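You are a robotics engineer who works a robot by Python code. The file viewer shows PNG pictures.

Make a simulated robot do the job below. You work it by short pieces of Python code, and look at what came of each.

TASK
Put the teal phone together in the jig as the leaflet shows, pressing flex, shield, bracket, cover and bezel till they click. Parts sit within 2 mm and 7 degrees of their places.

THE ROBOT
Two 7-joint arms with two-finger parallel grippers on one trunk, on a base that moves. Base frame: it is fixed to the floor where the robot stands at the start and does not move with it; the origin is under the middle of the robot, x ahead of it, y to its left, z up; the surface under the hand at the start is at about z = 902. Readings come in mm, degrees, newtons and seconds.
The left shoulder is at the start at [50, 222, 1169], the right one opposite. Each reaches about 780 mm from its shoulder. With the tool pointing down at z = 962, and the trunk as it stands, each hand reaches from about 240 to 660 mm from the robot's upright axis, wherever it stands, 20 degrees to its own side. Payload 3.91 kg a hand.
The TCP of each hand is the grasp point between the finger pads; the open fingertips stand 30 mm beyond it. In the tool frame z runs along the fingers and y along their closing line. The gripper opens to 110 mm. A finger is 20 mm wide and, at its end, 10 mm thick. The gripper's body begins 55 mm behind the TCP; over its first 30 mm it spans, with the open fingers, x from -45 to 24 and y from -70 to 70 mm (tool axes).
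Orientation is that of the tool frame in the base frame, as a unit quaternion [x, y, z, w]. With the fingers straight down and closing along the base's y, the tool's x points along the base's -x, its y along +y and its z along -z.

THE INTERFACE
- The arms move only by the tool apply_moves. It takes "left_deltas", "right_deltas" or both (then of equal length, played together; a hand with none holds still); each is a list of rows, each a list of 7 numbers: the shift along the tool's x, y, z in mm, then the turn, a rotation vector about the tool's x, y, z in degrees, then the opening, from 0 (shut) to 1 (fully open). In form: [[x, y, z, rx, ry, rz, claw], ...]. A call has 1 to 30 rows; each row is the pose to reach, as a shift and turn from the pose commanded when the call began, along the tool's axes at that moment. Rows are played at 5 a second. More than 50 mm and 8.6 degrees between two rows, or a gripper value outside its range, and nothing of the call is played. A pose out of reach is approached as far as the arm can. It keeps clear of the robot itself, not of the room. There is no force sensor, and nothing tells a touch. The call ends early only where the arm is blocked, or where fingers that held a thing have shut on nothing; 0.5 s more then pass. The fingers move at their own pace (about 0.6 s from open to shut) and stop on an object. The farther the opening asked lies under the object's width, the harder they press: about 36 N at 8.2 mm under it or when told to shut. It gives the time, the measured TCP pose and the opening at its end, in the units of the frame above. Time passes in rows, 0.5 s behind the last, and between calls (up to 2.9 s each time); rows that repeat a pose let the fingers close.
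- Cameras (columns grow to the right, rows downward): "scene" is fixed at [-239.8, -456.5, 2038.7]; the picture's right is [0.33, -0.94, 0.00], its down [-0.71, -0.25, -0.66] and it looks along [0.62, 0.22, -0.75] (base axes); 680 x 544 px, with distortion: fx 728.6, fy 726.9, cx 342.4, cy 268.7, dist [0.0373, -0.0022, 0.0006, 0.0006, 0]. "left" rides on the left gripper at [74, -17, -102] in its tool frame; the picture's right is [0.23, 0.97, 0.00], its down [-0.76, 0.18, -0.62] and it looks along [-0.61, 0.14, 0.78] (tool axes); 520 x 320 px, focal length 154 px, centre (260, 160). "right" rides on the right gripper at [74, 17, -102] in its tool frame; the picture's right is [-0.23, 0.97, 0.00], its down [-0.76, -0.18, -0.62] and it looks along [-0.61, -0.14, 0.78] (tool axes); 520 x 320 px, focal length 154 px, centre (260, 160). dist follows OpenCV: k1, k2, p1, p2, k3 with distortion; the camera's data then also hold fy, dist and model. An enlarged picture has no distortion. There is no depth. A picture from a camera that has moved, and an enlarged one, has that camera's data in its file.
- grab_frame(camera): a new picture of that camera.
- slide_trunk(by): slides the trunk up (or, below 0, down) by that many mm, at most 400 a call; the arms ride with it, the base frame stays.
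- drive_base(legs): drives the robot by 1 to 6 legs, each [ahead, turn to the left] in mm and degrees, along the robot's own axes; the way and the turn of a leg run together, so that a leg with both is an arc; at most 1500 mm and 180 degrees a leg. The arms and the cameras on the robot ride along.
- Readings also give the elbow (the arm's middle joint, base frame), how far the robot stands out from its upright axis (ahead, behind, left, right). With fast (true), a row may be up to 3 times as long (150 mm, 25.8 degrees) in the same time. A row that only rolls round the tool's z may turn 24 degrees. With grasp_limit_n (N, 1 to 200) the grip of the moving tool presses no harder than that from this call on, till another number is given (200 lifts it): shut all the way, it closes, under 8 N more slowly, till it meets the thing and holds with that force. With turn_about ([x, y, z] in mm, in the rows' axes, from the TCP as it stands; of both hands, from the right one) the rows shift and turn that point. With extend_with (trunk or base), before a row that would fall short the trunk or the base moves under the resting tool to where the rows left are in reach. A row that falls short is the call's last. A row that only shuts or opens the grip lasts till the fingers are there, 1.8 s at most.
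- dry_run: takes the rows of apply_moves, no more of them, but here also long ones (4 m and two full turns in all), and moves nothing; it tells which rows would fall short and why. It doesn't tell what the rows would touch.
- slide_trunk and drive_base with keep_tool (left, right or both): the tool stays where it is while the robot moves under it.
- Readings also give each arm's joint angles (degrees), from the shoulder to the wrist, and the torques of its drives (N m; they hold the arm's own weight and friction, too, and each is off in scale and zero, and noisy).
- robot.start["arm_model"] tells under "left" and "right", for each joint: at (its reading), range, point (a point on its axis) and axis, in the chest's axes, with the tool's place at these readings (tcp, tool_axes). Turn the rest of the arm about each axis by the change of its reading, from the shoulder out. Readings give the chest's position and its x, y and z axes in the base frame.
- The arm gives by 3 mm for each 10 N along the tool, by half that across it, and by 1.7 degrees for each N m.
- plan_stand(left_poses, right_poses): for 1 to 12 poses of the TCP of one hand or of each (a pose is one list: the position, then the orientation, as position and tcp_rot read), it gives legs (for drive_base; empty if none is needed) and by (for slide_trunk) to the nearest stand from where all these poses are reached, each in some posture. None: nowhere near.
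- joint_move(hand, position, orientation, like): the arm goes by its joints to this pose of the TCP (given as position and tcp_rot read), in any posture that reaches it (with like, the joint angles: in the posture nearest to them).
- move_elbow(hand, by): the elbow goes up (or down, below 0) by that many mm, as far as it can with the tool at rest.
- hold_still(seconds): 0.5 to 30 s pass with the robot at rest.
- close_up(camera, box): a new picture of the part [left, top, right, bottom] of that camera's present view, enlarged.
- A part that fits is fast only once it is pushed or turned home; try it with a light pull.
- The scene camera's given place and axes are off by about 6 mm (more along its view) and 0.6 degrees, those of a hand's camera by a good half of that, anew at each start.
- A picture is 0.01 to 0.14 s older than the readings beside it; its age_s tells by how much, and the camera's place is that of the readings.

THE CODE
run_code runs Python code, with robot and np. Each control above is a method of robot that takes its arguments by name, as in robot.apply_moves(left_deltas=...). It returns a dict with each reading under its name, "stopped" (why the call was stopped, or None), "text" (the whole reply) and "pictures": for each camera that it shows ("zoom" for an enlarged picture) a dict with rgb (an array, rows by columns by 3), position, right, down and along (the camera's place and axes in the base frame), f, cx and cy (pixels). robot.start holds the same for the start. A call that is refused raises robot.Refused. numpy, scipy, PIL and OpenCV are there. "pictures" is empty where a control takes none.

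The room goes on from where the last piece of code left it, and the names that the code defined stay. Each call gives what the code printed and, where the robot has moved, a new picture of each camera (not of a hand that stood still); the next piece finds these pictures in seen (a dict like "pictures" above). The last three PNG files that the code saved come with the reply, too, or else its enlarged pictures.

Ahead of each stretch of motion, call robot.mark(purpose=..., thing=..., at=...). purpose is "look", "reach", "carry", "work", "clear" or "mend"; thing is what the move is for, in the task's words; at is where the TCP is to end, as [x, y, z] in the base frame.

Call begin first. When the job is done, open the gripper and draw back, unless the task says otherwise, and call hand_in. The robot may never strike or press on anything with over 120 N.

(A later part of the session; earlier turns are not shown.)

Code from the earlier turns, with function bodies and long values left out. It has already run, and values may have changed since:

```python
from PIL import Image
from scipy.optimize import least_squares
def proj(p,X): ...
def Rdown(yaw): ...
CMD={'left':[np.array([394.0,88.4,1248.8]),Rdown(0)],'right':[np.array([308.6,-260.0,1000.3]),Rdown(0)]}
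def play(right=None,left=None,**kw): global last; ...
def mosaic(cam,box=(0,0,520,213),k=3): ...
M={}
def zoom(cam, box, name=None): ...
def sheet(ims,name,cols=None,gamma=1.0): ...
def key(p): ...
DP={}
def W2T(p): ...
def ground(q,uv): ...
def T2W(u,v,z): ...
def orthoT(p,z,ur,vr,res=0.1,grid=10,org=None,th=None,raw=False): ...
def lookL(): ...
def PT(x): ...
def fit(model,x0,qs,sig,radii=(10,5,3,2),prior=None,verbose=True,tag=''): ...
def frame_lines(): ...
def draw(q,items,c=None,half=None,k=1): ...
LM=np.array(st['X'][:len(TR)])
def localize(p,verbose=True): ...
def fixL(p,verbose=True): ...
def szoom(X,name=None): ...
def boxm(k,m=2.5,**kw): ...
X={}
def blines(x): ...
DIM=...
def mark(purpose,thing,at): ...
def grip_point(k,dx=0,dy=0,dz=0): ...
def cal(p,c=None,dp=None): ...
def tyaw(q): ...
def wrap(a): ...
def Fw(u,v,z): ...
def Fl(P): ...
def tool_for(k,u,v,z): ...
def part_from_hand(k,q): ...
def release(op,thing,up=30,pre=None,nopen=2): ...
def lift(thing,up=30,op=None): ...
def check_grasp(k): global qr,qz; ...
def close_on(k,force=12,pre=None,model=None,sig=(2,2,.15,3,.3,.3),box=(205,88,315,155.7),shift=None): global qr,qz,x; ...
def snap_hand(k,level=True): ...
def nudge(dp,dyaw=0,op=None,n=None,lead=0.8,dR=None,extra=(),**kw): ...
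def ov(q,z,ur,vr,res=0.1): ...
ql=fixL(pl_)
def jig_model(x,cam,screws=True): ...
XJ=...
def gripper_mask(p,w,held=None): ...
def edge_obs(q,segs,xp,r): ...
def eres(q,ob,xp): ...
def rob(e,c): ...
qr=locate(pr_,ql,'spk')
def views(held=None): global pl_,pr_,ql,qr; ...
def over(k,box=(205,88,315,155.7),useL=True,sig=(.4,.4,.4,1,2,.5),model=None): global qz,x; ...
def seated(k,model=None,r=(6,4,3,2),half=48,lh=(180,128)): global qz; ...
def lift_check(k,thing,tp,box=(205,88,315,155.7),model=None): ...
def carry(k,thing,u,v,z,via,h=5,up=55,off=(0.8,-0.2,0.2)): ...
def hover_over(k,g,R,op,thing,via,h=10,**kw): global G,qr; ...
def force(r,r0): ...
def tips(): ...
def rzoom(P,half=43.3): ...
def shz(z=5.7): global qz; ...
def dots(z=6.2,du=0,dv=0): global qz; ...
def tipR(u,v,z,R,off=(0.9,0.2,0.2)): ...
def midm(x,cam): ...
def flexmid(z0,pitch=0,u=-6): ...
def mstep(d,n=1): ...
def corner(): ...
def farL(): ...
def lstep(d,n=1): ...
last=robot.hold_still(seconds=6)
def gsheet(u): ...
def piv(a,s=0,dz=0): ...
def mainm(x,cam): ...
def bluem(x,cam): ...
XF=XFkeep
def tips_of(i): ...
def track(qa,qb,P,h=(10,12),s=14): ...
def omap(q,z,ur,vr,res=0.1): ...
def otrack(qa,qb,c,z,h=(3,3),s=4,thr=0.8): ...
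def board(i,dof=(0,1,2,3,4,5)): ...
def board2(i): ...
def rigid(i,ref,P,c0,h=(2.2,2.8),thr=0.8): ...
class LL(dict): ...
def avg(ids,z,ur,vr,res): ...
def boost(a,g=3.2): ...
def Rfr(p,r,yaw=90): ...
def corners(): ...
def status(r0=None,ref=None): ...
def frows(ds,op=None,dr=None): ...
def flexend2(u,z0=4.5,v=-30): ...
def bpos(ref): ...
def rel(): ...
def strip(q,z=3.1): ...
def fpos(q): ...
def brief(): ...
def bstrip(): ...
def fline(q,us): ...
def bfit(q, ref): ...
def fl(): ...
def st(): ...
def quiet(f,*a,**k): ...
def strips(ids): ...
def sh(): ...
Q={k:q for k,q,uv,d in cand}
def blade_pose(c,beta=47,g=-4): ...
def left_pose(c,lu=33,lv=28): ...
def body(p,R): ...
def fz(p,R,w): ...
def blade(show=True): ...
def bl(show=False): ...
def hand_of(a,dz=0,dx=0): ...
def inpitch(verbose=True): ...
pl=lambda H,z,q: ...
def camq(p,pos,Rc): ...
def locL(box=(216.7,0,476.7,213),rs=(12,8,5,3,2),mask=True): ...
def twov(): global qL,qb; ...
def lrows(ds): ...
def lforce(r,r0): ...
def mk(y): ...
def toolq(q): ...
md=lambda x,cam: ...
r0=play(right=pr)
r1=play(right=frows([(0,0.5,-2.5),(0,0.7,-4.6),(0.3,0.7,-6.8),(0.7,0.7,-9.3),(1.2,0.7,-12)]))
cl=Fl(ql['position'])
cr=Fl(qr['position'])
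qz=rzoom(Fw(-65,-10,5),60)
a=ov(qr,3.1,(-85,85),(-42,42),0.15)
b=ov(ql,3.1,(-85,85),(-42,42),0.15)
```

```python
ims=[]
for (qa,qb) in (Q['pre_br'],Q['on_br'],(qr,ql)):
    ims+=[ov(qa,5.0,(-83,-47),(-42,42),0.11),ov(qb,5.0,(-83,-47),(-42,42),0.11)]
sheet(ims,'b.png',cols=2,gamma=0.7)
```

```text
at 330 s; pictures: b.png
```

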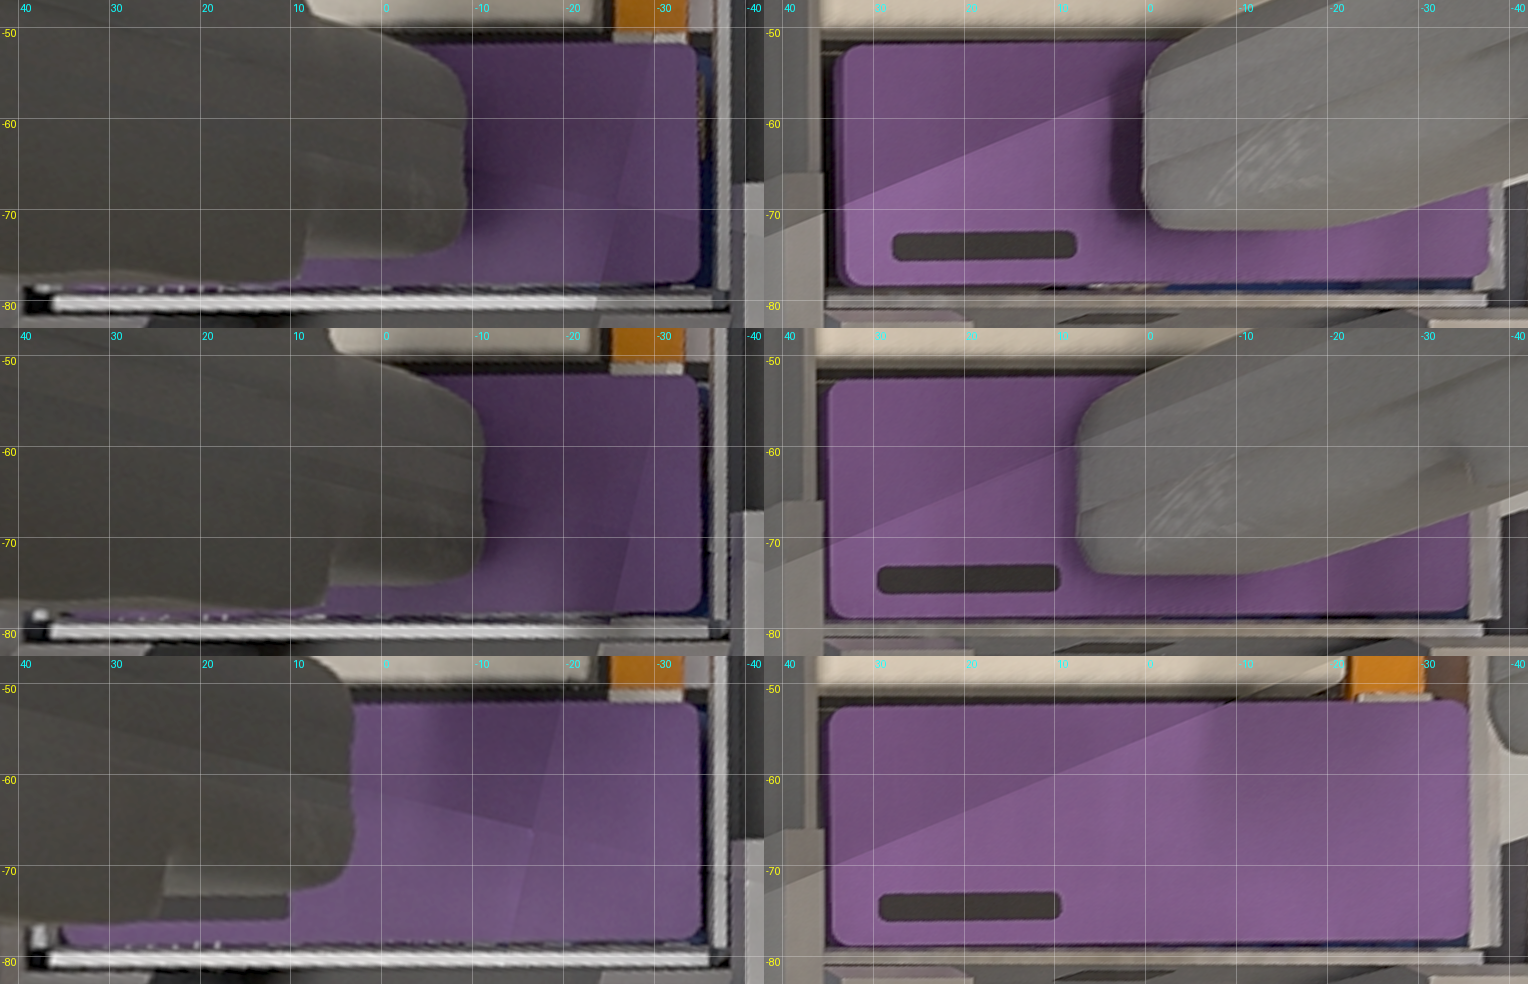

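```python
Q['pre_cover']=(qr,ql)
X['cover']=np.array([611.4,-205.9,915.1,-19.49,0,0,162,76,0.8])
qs=cal(zoom('scene',[310,265,440,369])); qb=cal(szoom(X['bezel'][:3]))
sheet([draw(qs,[(X['cover'],blines(X['cover']),(255,255,0,130))],k=1.1),draw(qb,[(X['bezel'],blines(X['bezel']),(255,255,0,130))],k=1.1)],'z1.png')
print(W2T(*X['cover'][:3]) if W2T.__code__.co_argcount>1 else W2T(X['cover'][:3]))
```

```text
[645.1    7.18]
at 330 s; pictures: z1.png
```

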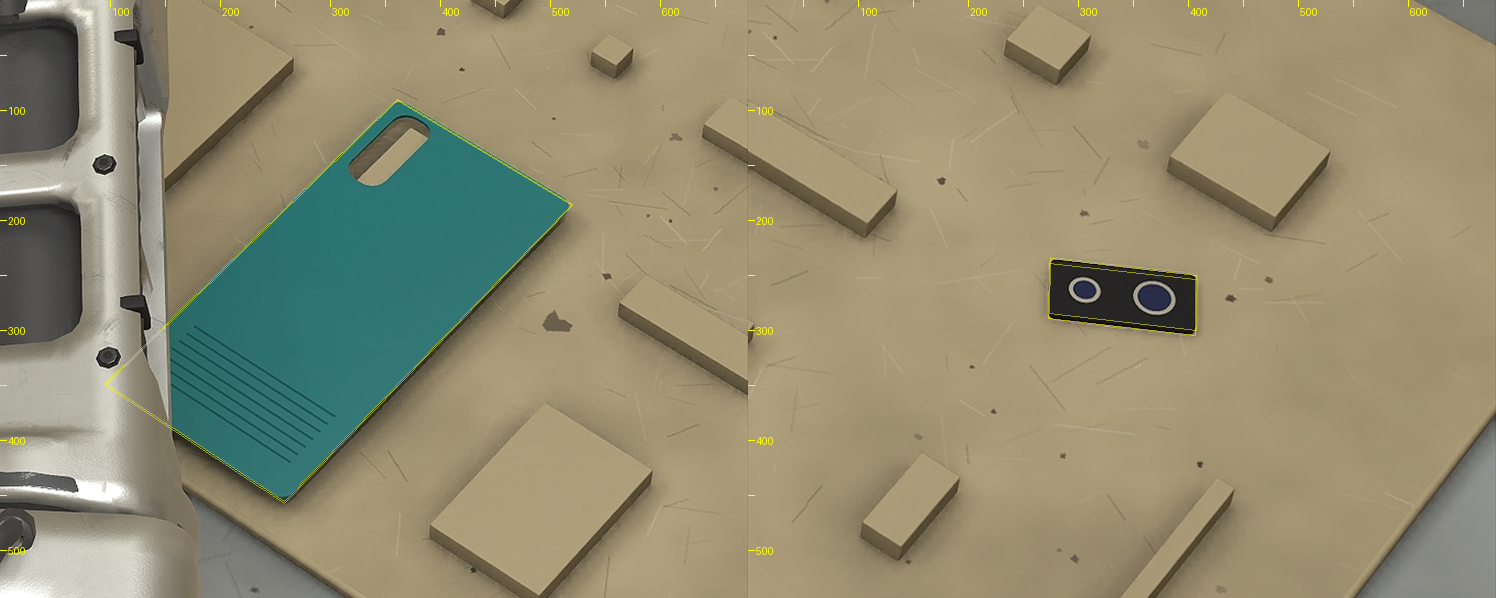

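```python
qs=zoom('scene',[300,255,450,375])
a=orthoT(qs,915.9,(-100,100),(-95,95),0.2,10,X['cover'],X['cover'][3]); sheet([a],'a.png')
```

```text
at 330 s; pictures: a.png
```

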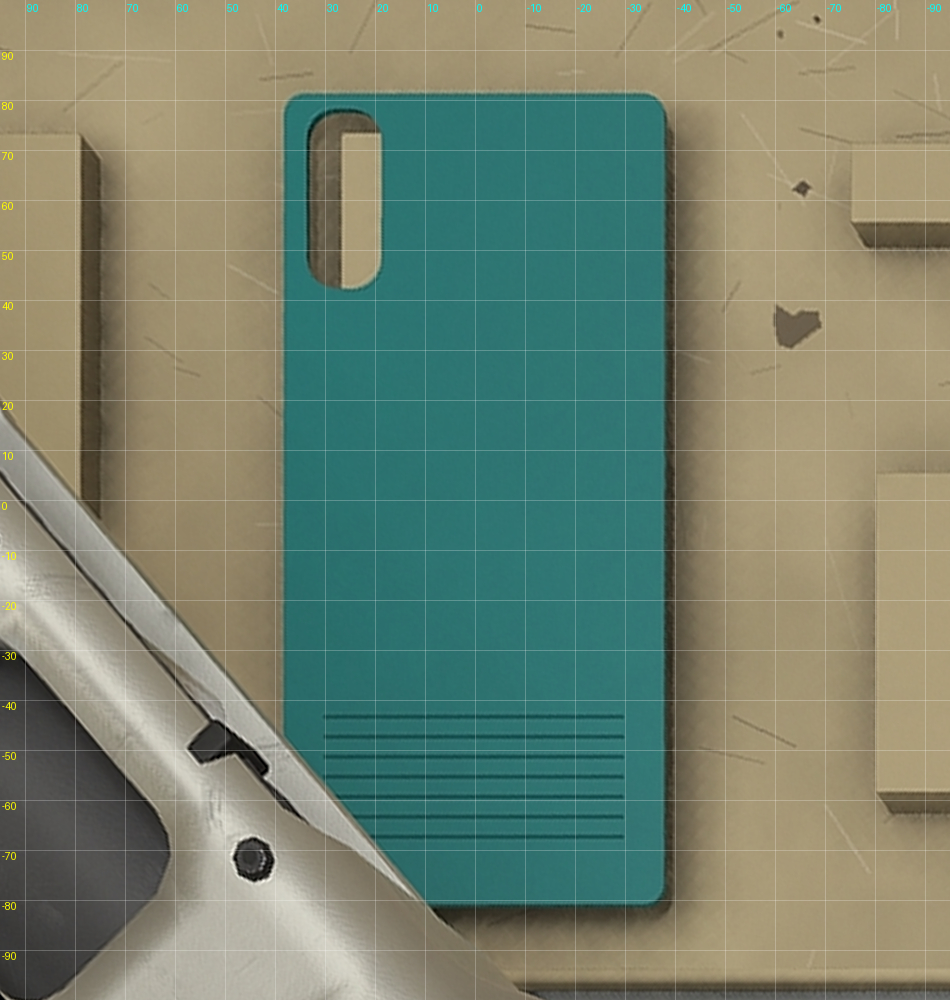

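```python
g=grip_point('cover',-0.5,0,-1.0)+[0,0,30]
d,dy=hover_over('cover',g,Rdown(X['cover'][3]),88,'cover',[T2W(520,170,1003)],h=10)
qz=cal(zoom('right',[160,40,360,163])); 
x=fit(boxm('cover',5),X['cover'],[qr],[1,1,0.1,1,0.1,0.1,0,0,0],(6,4,3,2))
sheet([draw(qr,[(x,blines(x),(255,255,0,130))],k=1)],'a.png',gamma=0.8); print(d,dy)
```

```text
right t 333.2 pos [ 610.5 -204.8  953.5] cmd [ 610.13 -205.53  954.1 ] yaw -19.58 (cmd -19.49) tilt [-0.11  0.02] w 87.1 stop None
   q [100.3, 47.2, -107.8, 104.6, 94.4, -78.4, 77.8] tau [10.67, -0.59, 5.41, -0.09, -0.07, 0.04, 0.02] elb [445.1, -433.3, 1203.1]
on mat 25 px 0.09 tool [ 611.04 -205.66  954.49] yaw -19.62 tilt [-0.13  0.03] - cmd [ 0.92 -0.13  0.39]
   off grasp [ 0.12  0.07 10.39] in tool [ -0.06   0.1  -10.39] rot [-0.03 -0.13  0.13]
 fit [ 611.43 -205.78  915.27  -19.54   -0.05    0.04  162.     76.      0.8 ] sd [0.03 0.04 0.08 0.04 0.1  0.09 0.   0.   0.  ] n/med [(72, 0.12)]
[ -0.12  -0.07 -10.39] 0.1287933254005855
at 333 s; pictures: scene, right, z1.png, a.png
```

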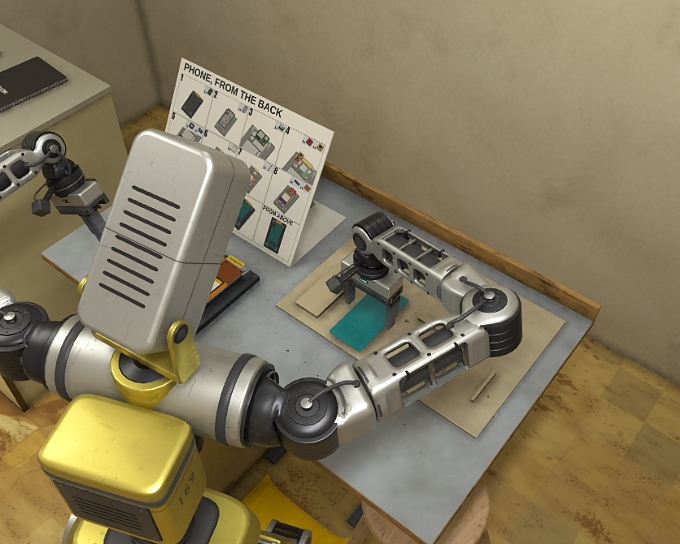

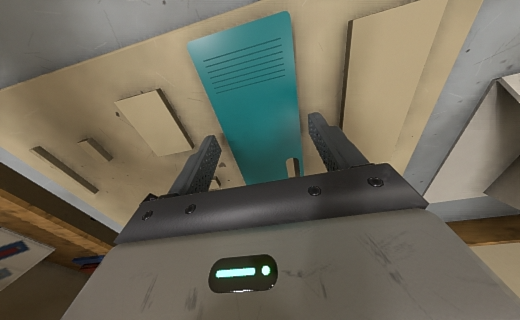

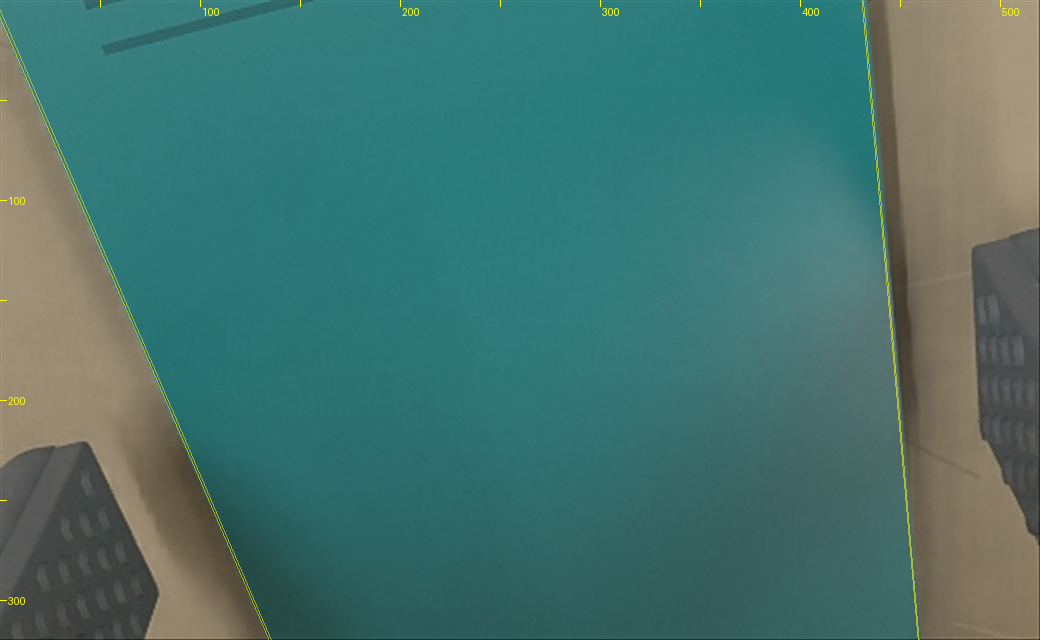

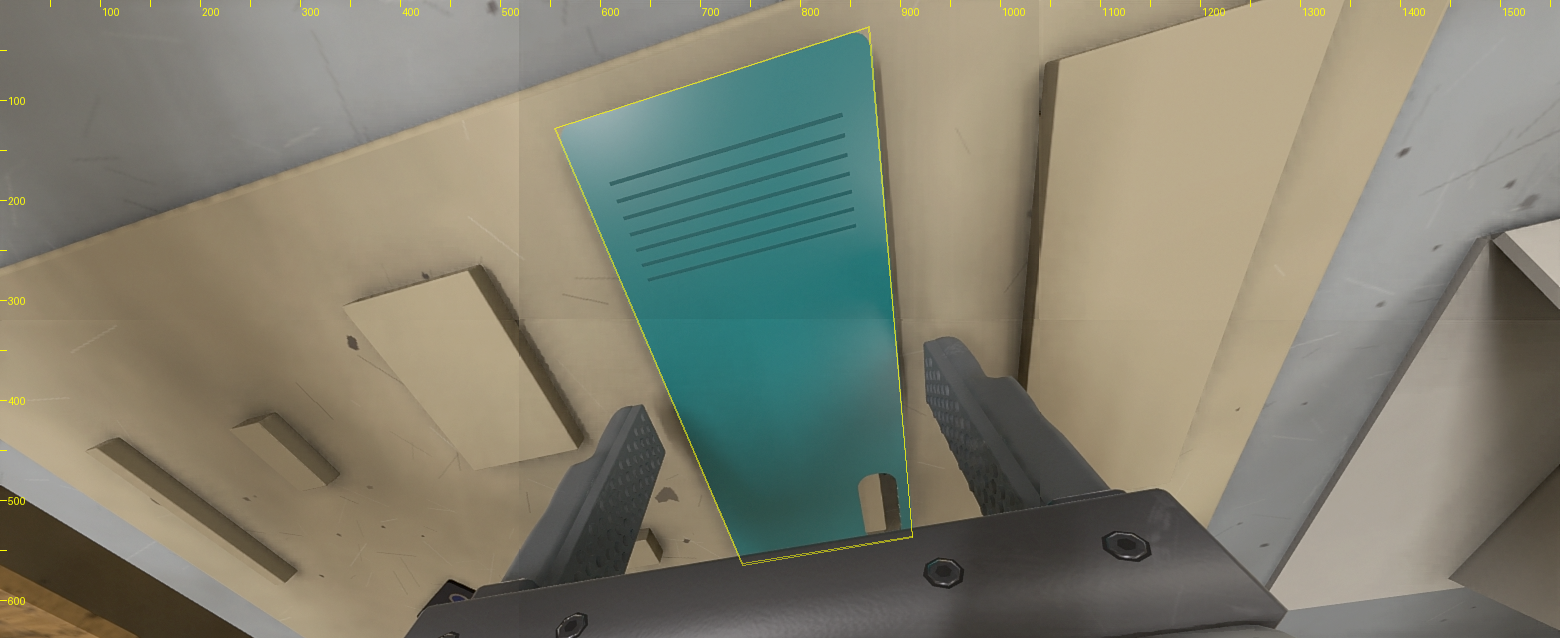

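```python
X['cover']=np.r_[x[:2],915.15,x[3],0,0,DIM['cover']]
nudge(d+[0,0.1,0],0.05,op=81)
d,dy=check_grasp('cover')
```

```text
right t 334.3 pos [ 610.6 -205.2  945.3] cmd [ 610.01 -205.5   943.71] yaw -19.23 (cmd -19.44) tilt [-0.11  0.02] w 80.9 stop None
   q [99.2, 47.1, -108.2, 104.4, 93.4, -77.4, 77.6] tau [10.62, -1.13, 5.42, -0.18, -0.02, 0.02, 0.02] elb [445.0, -430.2, 1194.5]
on mat 25 px 0.1 tool [ 611.25 -205.78  944.91] yaw -19.25 tilt [-0.12 -0.04] - cmd [ 1.24 -0.28  1.19]
   off grasp [ 0.33 -0.05  0.81] in tool [-0.32  0.06 -0.81] rot [ 0.04 -0.12 -0.24]
at 334 s; pictures: scene, right, z1.png
```

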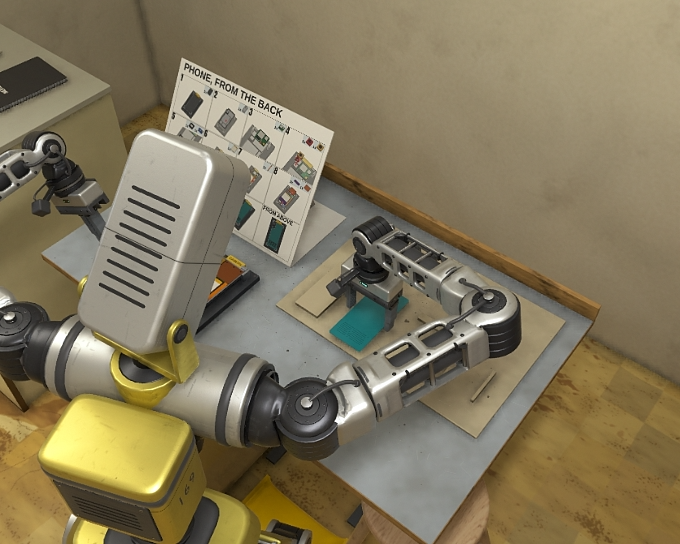

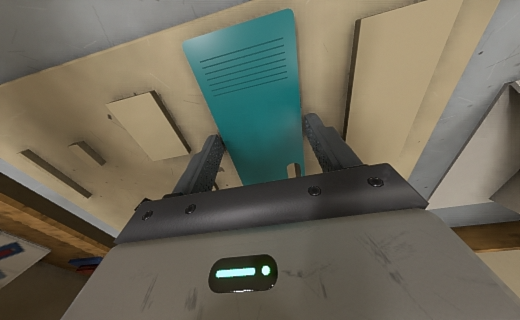

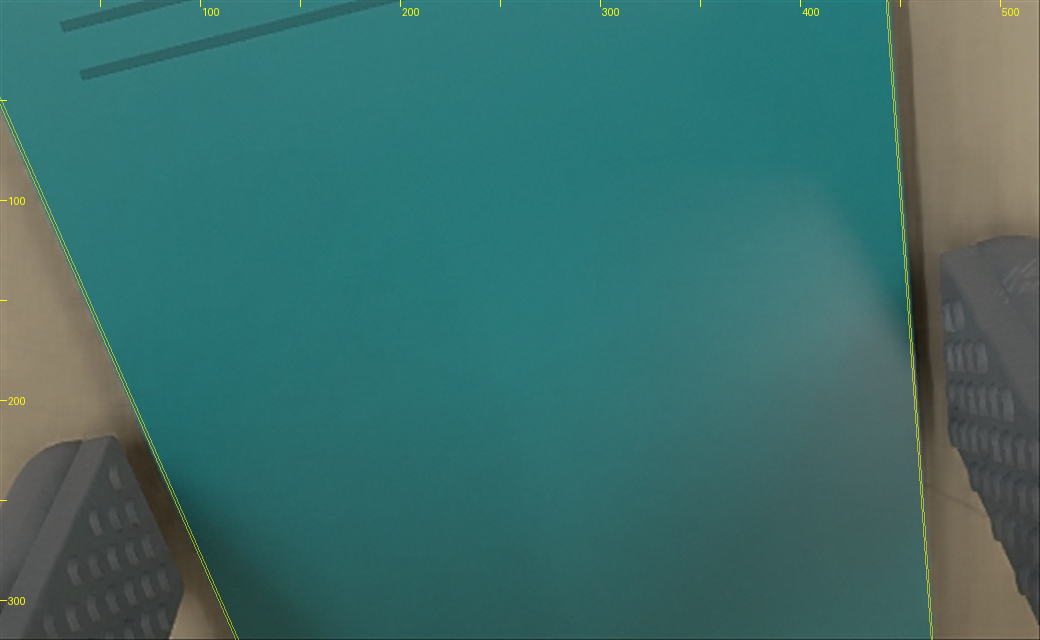

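```python
CB=(130,0,370,147.7)
close_on('cover',20,pre=78,box=CB,shift=[0,0,-0.8],model=boxm('cover',5))
```

```text
right t 335.3 pos [ 610.6 -205.2  945. ] cmd [ 610.01 -205.5   942.91] yaw -19.34 (cmd -19.44) tilt [0.04 0.23] w 75.2 stop None
   q [99.1, 47.2, -108.1, 104.4, 93.3, -77.2, 77.5] tau [9.7, -0.49, 5.11, 0.1, 0.07, 0.09, 0.01] elb [446.6, -436.4, 1196.4]
on mat 26 px 0.11 tool [ 611.23 -205.91  944.42] yaw -19.24 tilt [0.01 0.11] - cmd [ 1.22 -0.41  1.5 ]
 fit [ 611.41 -205.94  915.28  -19.54   -0.16    0.32  162.     76.      0.8 ] sd [0.04 0.08 0.13 0.07 0.29 0.2  0.   0.   0.  ] n/med [(51, 0.07)]
   in hand: underside centre [-0.19 -0.02 -0.86] yaw -0.30 normal [-0.3   0.26]
at 335 s; pictures: scene, right, z1.png
```

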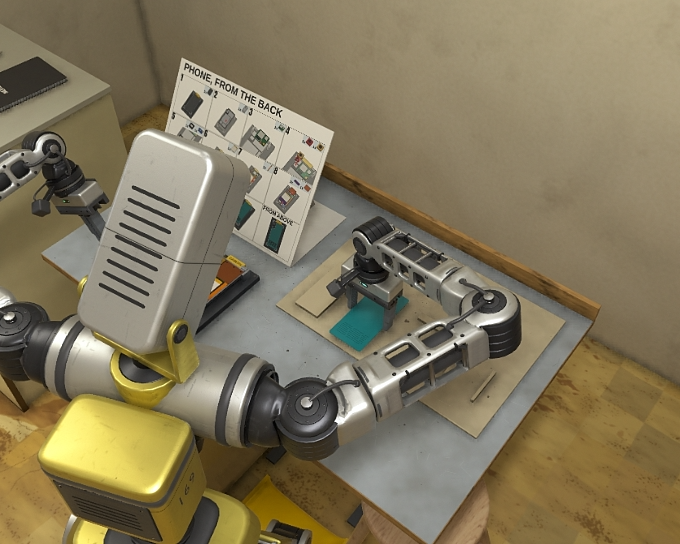

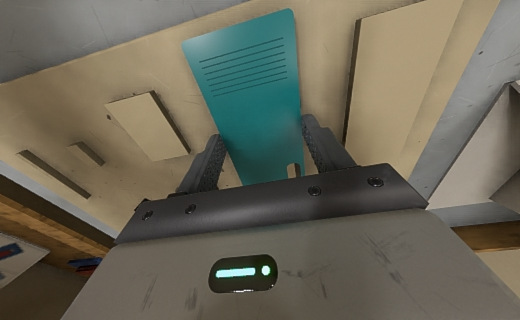

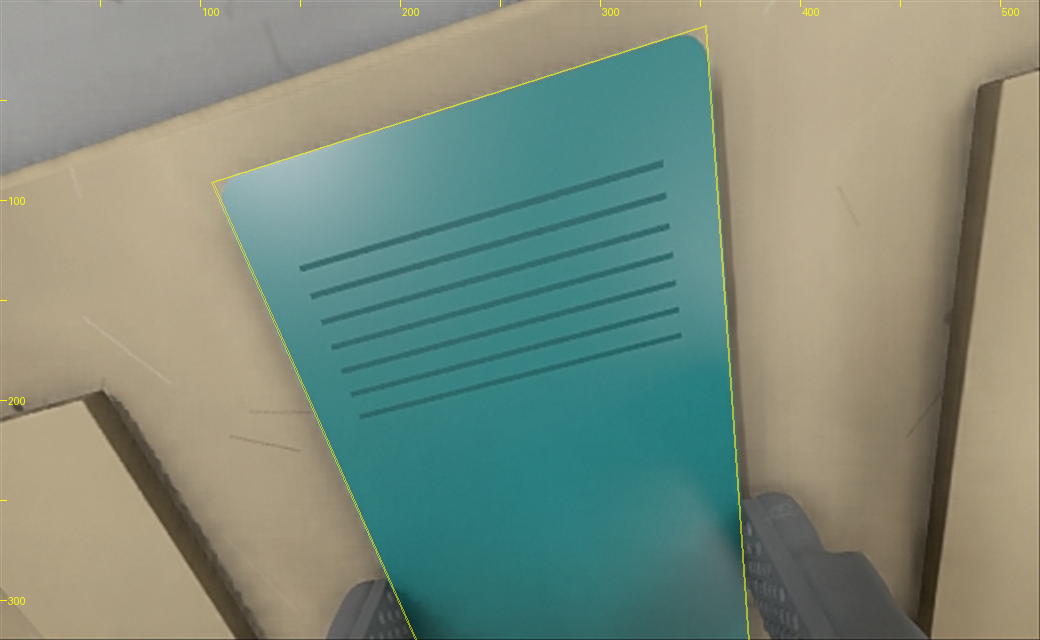

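```python
ql=fixL(lookL(),False)
for nm,c,z,h in (('slot',(-74,20),5.2,(3,12)),('dot1',(74.8,8.6),5.2,(3,3)),('dot3',(74,-31.3),5.2,(2.5,2.5)),('flex',(-50,-29),3.7,(3,5)),('gold',(69,26),4.5,(7,7)),('red',(49,26),4.5,(6,6)),('batt',(0,6),4.5,(6,8))):
    print(nm,otrack(Q['pre_cover'][1],ql,c,z,h=h))
tp,Rt=tool_for('cover',0,0,7.0)
ok=lift_check('cover','cover',tp,box=CB,model=boxm('cover',5)); print(ok)
if ok:
    snap_hand('cover',True)
    carry('cover','cover',0,0,7.0,[T2W(505,130,1012)],h=7,up=45)
    x=over('cover',box=CB,model=boxm('cover',5),sig=(.4,.4,.4,1,1,1))
    sheet([draw(qr,[(XF,frame_lines(),(255,0,0,110)),(x,blines(x),(255,255,0,130))])],'a.png',gamma=0.8)
    sheet([draw(ql,[(XF,frame_lines(),(255,0,0,110)),(x,blines(x),(255,255,0,130))])],'b.png',gamma=0.8)
```

```text
slot [-0.02  0.26]
dot1 [-0.49  0.27]
dot3 [-0.49  0.42]
flex [-0.06  0.44]
gold [-0.47  0.21]
red [-0.4   0.21]
batt [-0.25  0.26]
right t 336.4 pos [ 612.1 -206.7  960.2] cmd [ 610.01 -205.5   958.91] yaw -19.23 (cmd -19.44) tilt [0.02 0.11] w 75.2 stop None
   q [100.5, 47.4, -107.0, 104.5, 94.7, -79.3, 77.2] tau [10.99, -0.92, 5.61, -0.19, 0.01, -0.04, 0.07] elb [443.2, -437.8, 1204.9]
 fit [ 612.85 -206.28  931.07  -19.56   -0.45    0.31  162.     76.      0.8 ] sd [0.05 0.14 0.24 0.07 0.75 0.32 0.   0.   0.  ] n/med [(51, 0.03)]
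   in hand: underside centre [-0.2   0.02 -0.94] yaw -0.29 normal [-0.27  0.5 ]
True
right t 339.9 pos [559.2 126.  971.7] cmd [557.66 126.53 971.14] yaw -19.23 (cmd -19.45) tilt [-0.25 -0.07] w 75.2 stop None
   q [98.1, -10.4, -101.4, 72.3, 101.8, -80.4, 102.5] tau [11.69, 1.1, 5.17, -0.95, -0.01, -0.02, 0.02] elb [504.6, -154.9, 1207.4]
located [(49, 0.28), (49, 0.82), (18, 0.04)] tool [559.   125.67 970.7 ] yaw -19.26 - cmd [ 1.34 -0.86 -0.43] frame in jig [ 0.29 -0.1 ] -0.24
   by hand [ 0.64 -0.33 13.37] yaw 0.22 tips [ 0.45 -0.38 12.51]
 fit [559.17 125.66 941.87 -19.61  -0.9    0.25 162.    76.     0.8 ] sd [0.03 0.06 0.04 0.05 0.05 0.03 0.   0.   0.  ] n/med [(48, 0.31), (84, 0.23)]
   in hand: underside centre [-0.23  0.11 -1.17] yaw -0.35 normal [-0.13  0.75]
   in frame [ 0.68 -0.27 13.67] yaw -0.14
at 340 s; pictures: scene, right, z1.png, a.png, b.png
```

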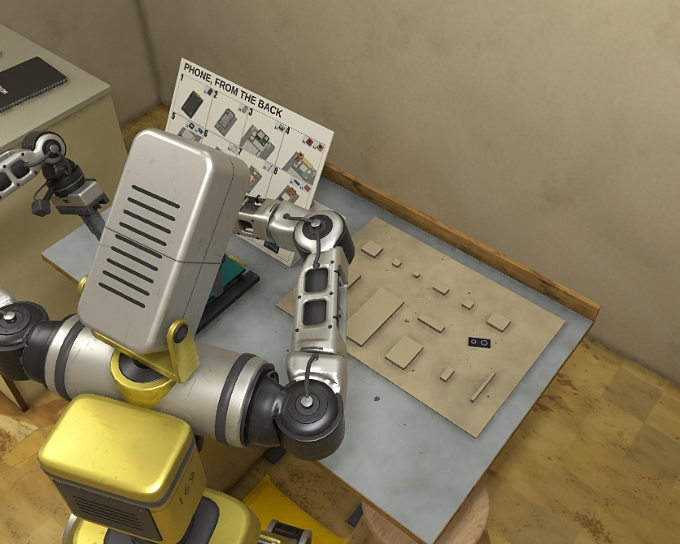

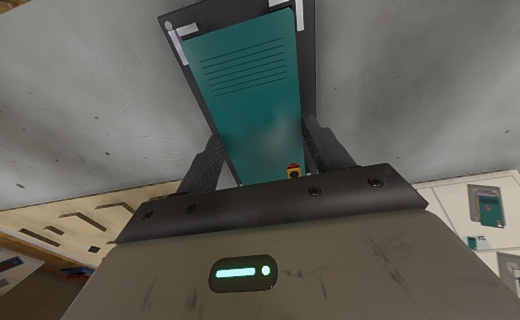

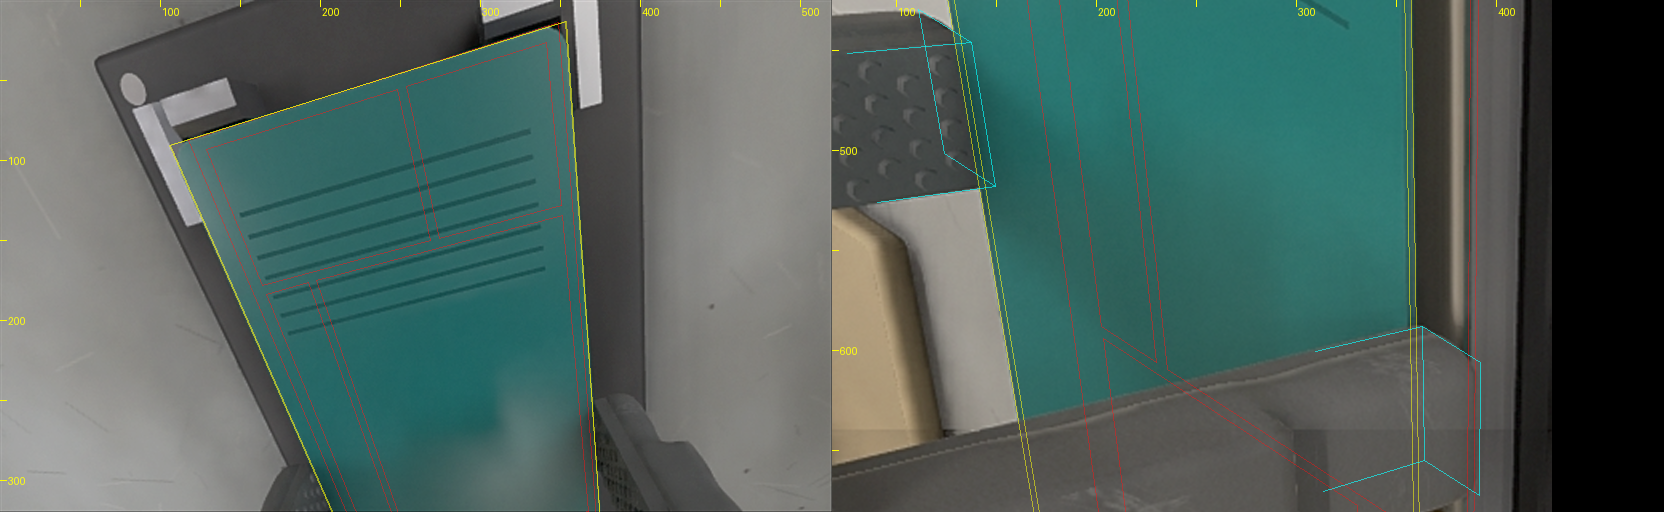

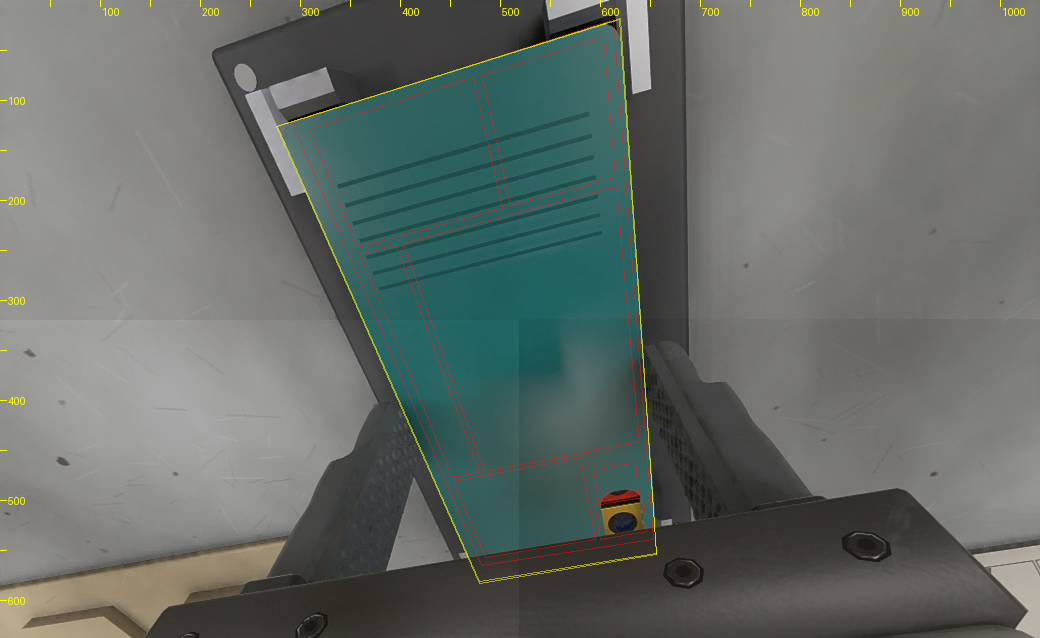

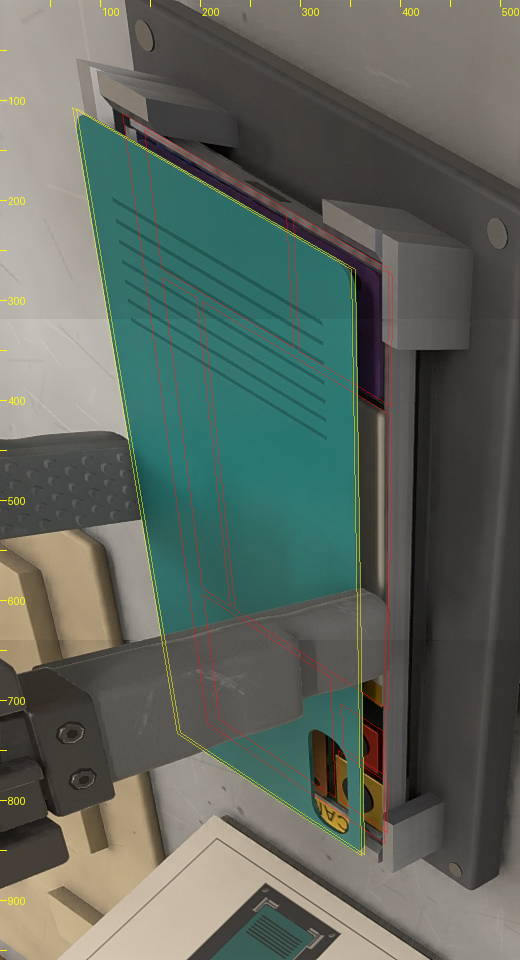

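```python
XF0=np.array([558.66,126.31,928.2,-19.45,0,0]); XF=XF0.copy()
def views2(held=None):
    global qr,ql,XF
    for _ in range(2):
        p=mosaic('right',(86.7,0,433.3,213),3)
        if len(set(t[3] for t in p['tiles']))==1: break
    pl=lookL(); M['r%d'%len(M)]=p; M['l%d'%len(M)]=pl; ql=fixL(pl,False)
    localize(p,False); p['mask']=gripper_mask(p,last['right_gripper_width'],held); dp=DP.get(key(p),np.zeros(6))
    for r in (5,3,2):
        q=cal(p,dp=dp); Xs=[];UV=[]
        for uv,a in p['sp']:
            d=np.linalg.norm(LM-ground(q,uv),axis=1); i=d.argmin()
            if d[i]<1.5: Xs.append(LM[i]);UV.append(uv)
        Xs=np.array(Xs).reshape(-1,3);UV=np.array(UV).reshape(-1,2)
        oj=edge_obs(q,jig_model(XJ,None),XJ,r); c=max(0.4,r/5)
        def f(y,parts=False):
            q=cal(p,dp=y); e=[eres(q,oj,XJ),(proj(q,Xs)-UV).ravel()]
            if parts: return e
            return np.r_[rob(e[0],c),rob(e[1],c)*1.5,y/[.8,.8,.8,.1,.1,.1]]
        s=least_squares(f,dp); dp=s.x
    DP[key(p)]=dp; qr=cal(p)
    print('located',[(len(e),round(float(np.median(np.abs(e))),2)) for e in f(s.x,True) if len(e)],'tool',qr['tp'],'yaw %.2f'%tyaw(qr),'- cmd',qr['tp']-CMD['right'][0],'tips',tips())
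views_old=views; views=views2
def coverfit(x0,sig=(.5,.5,.6,1,1,1),r=(6,4,3,2),show=True):
    q=dict(qr); q['mask']=gripper_mask(M[[k for k in M if k[0]=='r'][-1]],last['right_gripper_width'])
    x=fit(boxm('cover',5),x0,[q,ql],[*sig,0,0,0],r); print('   cover',Fl(x[:3]),'yaw %.2f'%wrap(x[3]-XF[3]),'tilt',x[4:6])
    if show:
        sheet([draw(qr,[(x,blines(x),(255,255,0,110))],(480,320),(290,320),1),draw(ql,[(x,blines(x),(255,255,0,110))])],'a.png',gamma=0.8)
    return x
views('cover'); x=coverfit(x,show=False)
e=Fl(x[:3]); RF=PT(XF)[0]
nudge(RF@[-0.1-e[0],-0.05-e[1],9.9-e[2]],0.1,n=2)
views('cover'); x=coverfit(part_from_hand('cover',qr))
```

```text
located [(49, 0.27), (18, 0.05)] tool [559.   125.67 970.7 ] yaw -19.26 - cmd [ 1.34 -0.86 -0.43] tips [ 0.47 -0.57 12.5 ]
 fit [559.11 125.66 941.86 -19.55  -0.92   0.21 162.    76.     0.8 ] sd [0.03 0.04 0.03 0.04 0.05 0.03 0.   0.   0.  ] n/med [(55, 0.18), (84, 0.29)]
   cover [ 0.65 -0.46 13.66] yaw -0.10 tilt [-0.92  0.21]
right t 340.8 pos [556.8 126.1 967.2] cmd [557.1  127.17 967.38] yaw -19.23 (cmd -19.35) tilt [-0.13 -0.09] w 75.2 stop None
   q [97.7, -10.5, -101.7, 72.4, 101.5, -80.1, 102.8] tau [11.82, 1.51, 5.23, -1.12, 0.03, -0.08, -0.03] elb [508.1, -153.1, 1204.0]
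located [(54, 0.19), (18, 0.07)] tool [557.79 126.24 967.2 ] yaw -19.26 - cmd [ 0.7  -0.93 -0.18] tips [-0.84 -0.44  9.  ]
 fit [557.92 126.2  938.35 -19.58  -0.91   0.18 162.    76.     0.8 ] sd [0.02 0.04 0.03 0.04 0.05 0.03 0.   0.   0.  ] n/med [(54, 0.18), (84, 0.2)]
   cover [-0.66 -0.35 10.15] yaw -0.13 tilt [-0.91  0.18]
at 341 s; pictures: scene, right, a.png
```

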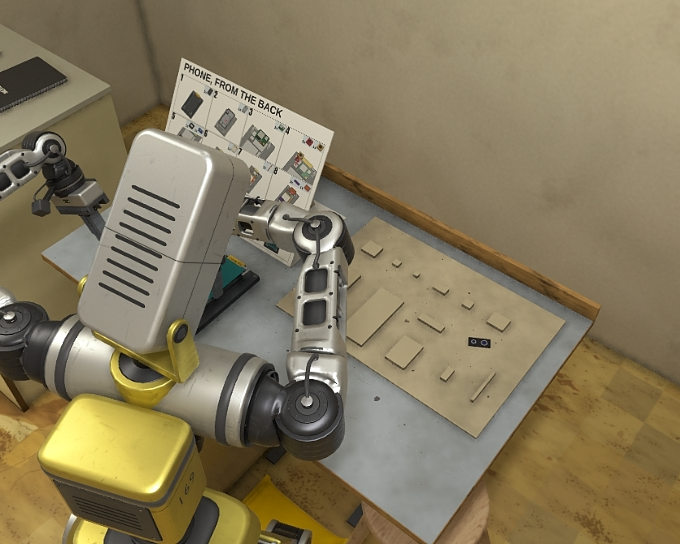

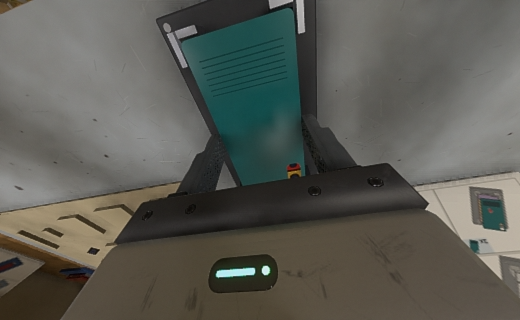

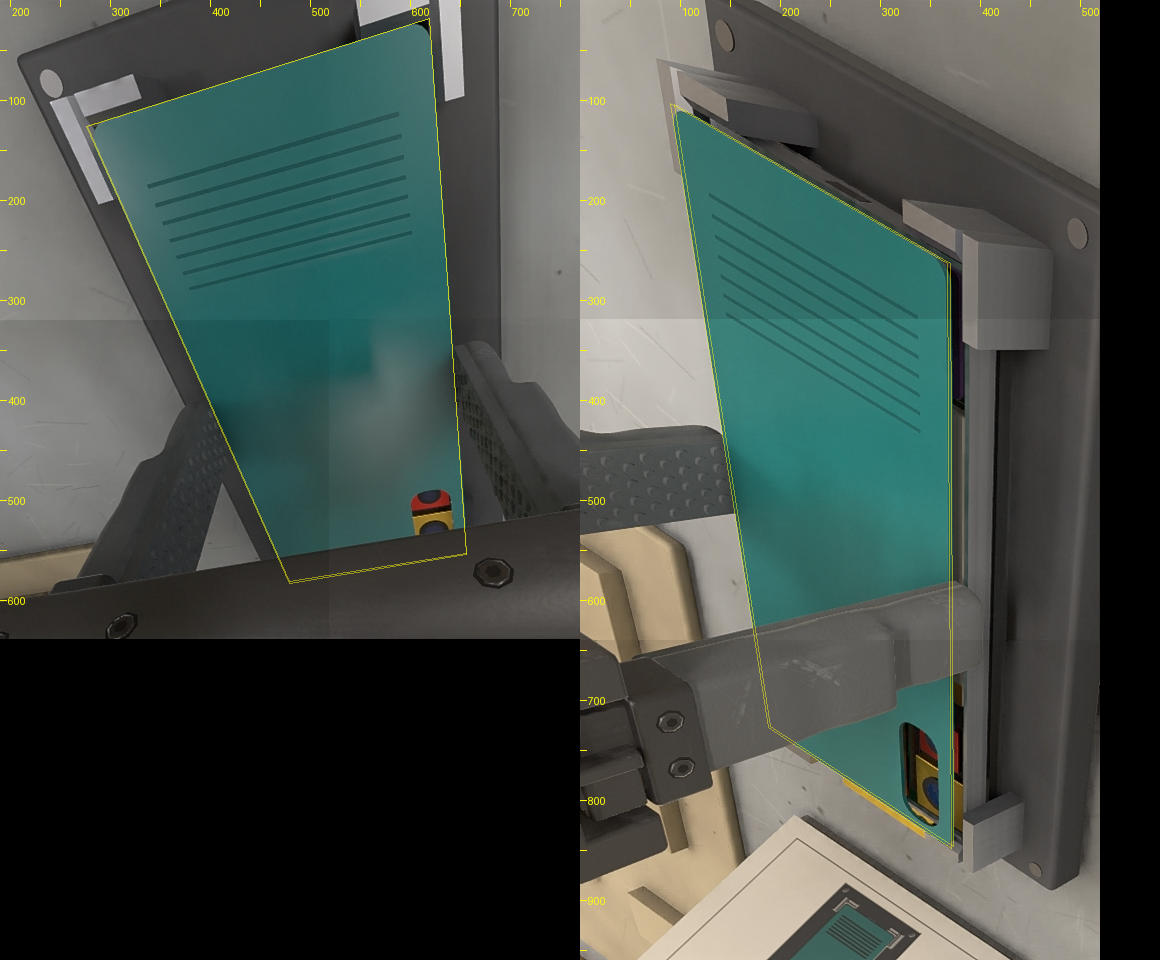

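```python
r0=last
r1=nudge(RF@[0.5,0.35,-2.8],0,n=2); print(force(r1,r0))
views('cover'); x=coverfit(part_from_hand('cover',qr))
```

```text
right t 341.7 pos [557.4 126.5 965.3] cmd [557.69 127.33 964.58] yaw -19.23 (cmd -19.35) tilt [-0.25 -0.07] w 75.2 stop None
   q [97.4, -10.7, -101.8, 72.1, 101.3, -79.9, 102.7] tau [11.59, 1.39, 5.26, -0.65, 0.04, 0.09, 0.01] elb [505.4, -153.7, 1205.2]
[-0.71 -0.02 -0.23]
located [(58, 0.21), (18, 0.05)] tool [558.2  126.84 964.66] yaw -19.26 - cmd [ 0.51 -0.49  0.08] tips [-0.66  0.26  6.46]
 fit [558.33 126.78 935.93 -19.53  -0.7    0.21 162.    76.     0.8 ] sd [0.02 0.04 0.04 0.04 0.06 0.03 0.   0.   0.  ] n/med [(55, 0.17), (83, 0.24)]
   cover [-0.47  0.33  7.73] yaw -0.08 tilt [-0.7   0.21]
at 342 s; pictures: scene, a.png
```

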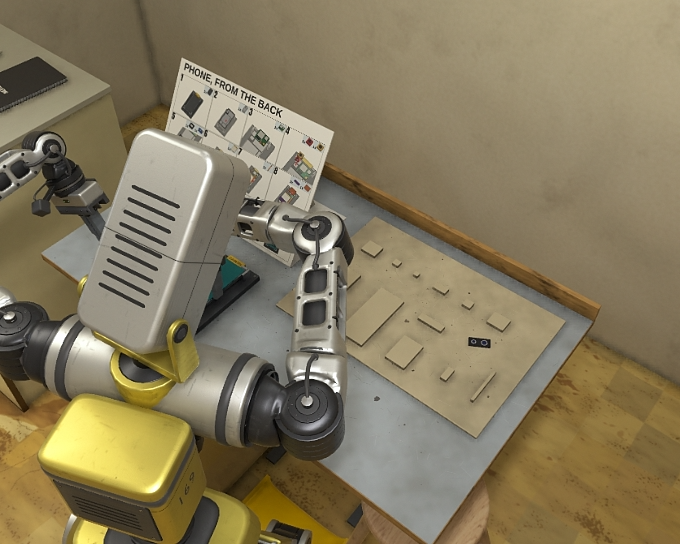

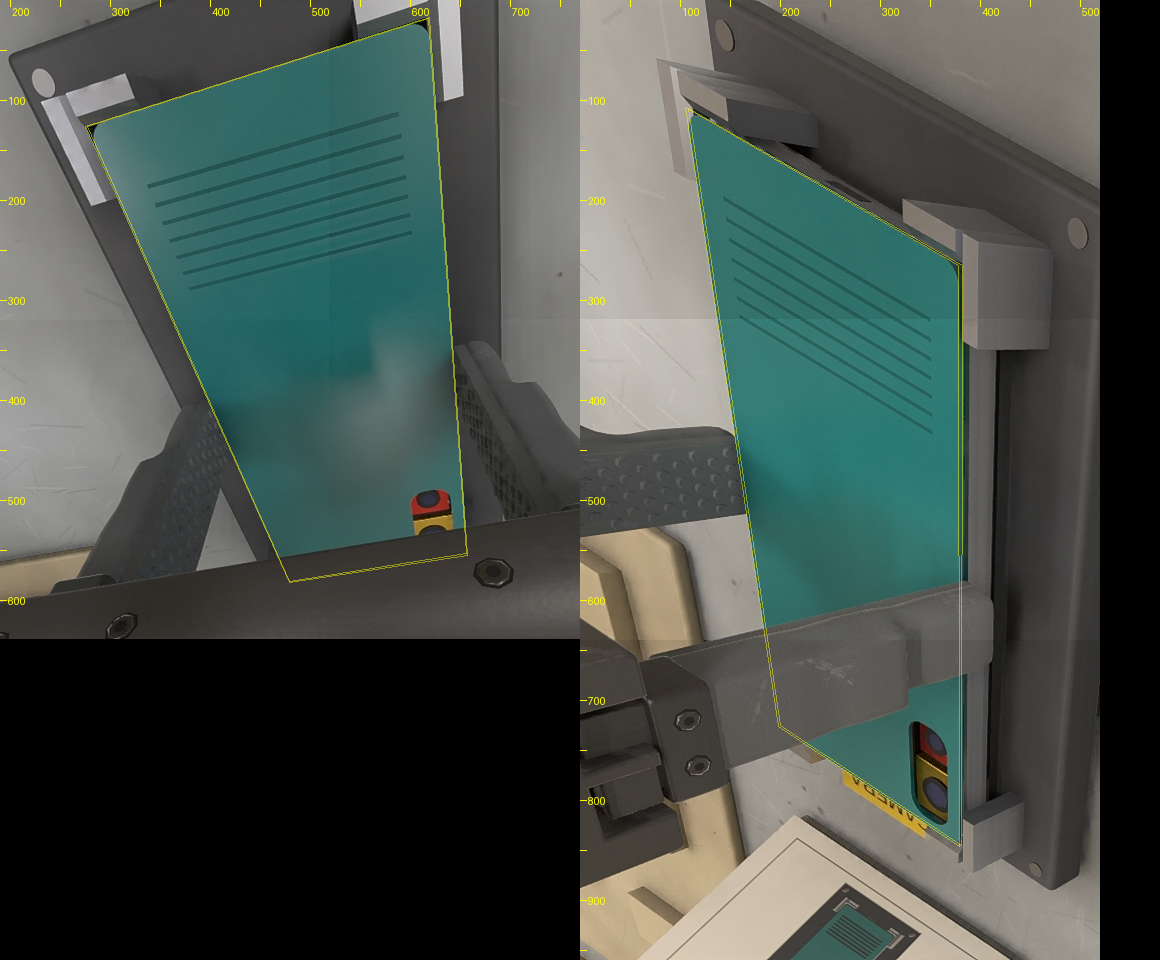

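```python
release(83,'cover',up=8,pre=RF@[0.2,-0.1,-0.6],nopen=3)
views(); x=coverfit(np.r_[Fw(0,0,6.6),XF[3],0,0,DIM['cover']])
```

```text
right t 343.6 pos [557.2 127.2 972.3] cmd [557.84 127.17 971.98] yaw -19.23 (cmd -19.35) tilt [-0.25 -0.07] w 83.3 stop None
   q [98.0, -10.6, -101.1, 72.1, 101.7, -80.6, 102.6] tau [12.04, 1.32, 5.26, -0.93, 0.04, -0.05, 0.01] elb [506.6, -152.6, 1207.3]
located [(60, 0.21), (16, 0.06)] tool [558.17 126.87 971.54] yaw -19.25 - cmd [ 0.33 -0.3  -0.44] tips [-0.73  0.29 13.34]
 fit [558.47 126.23 935.13 -19.5   -0.18   0.11 162.    76.     0.8 ] sd [0.02 0.04 0.04 0.04 0.05 0.03 0.   0.   0.  ] n/med [(62, 0.12), (82, 0.21)]
   cover [-0.15 -0.14  6.93] yaw -0.05 tilt [-0.18  0.11]
at 344 s; pictures: scene, right, a.png
```

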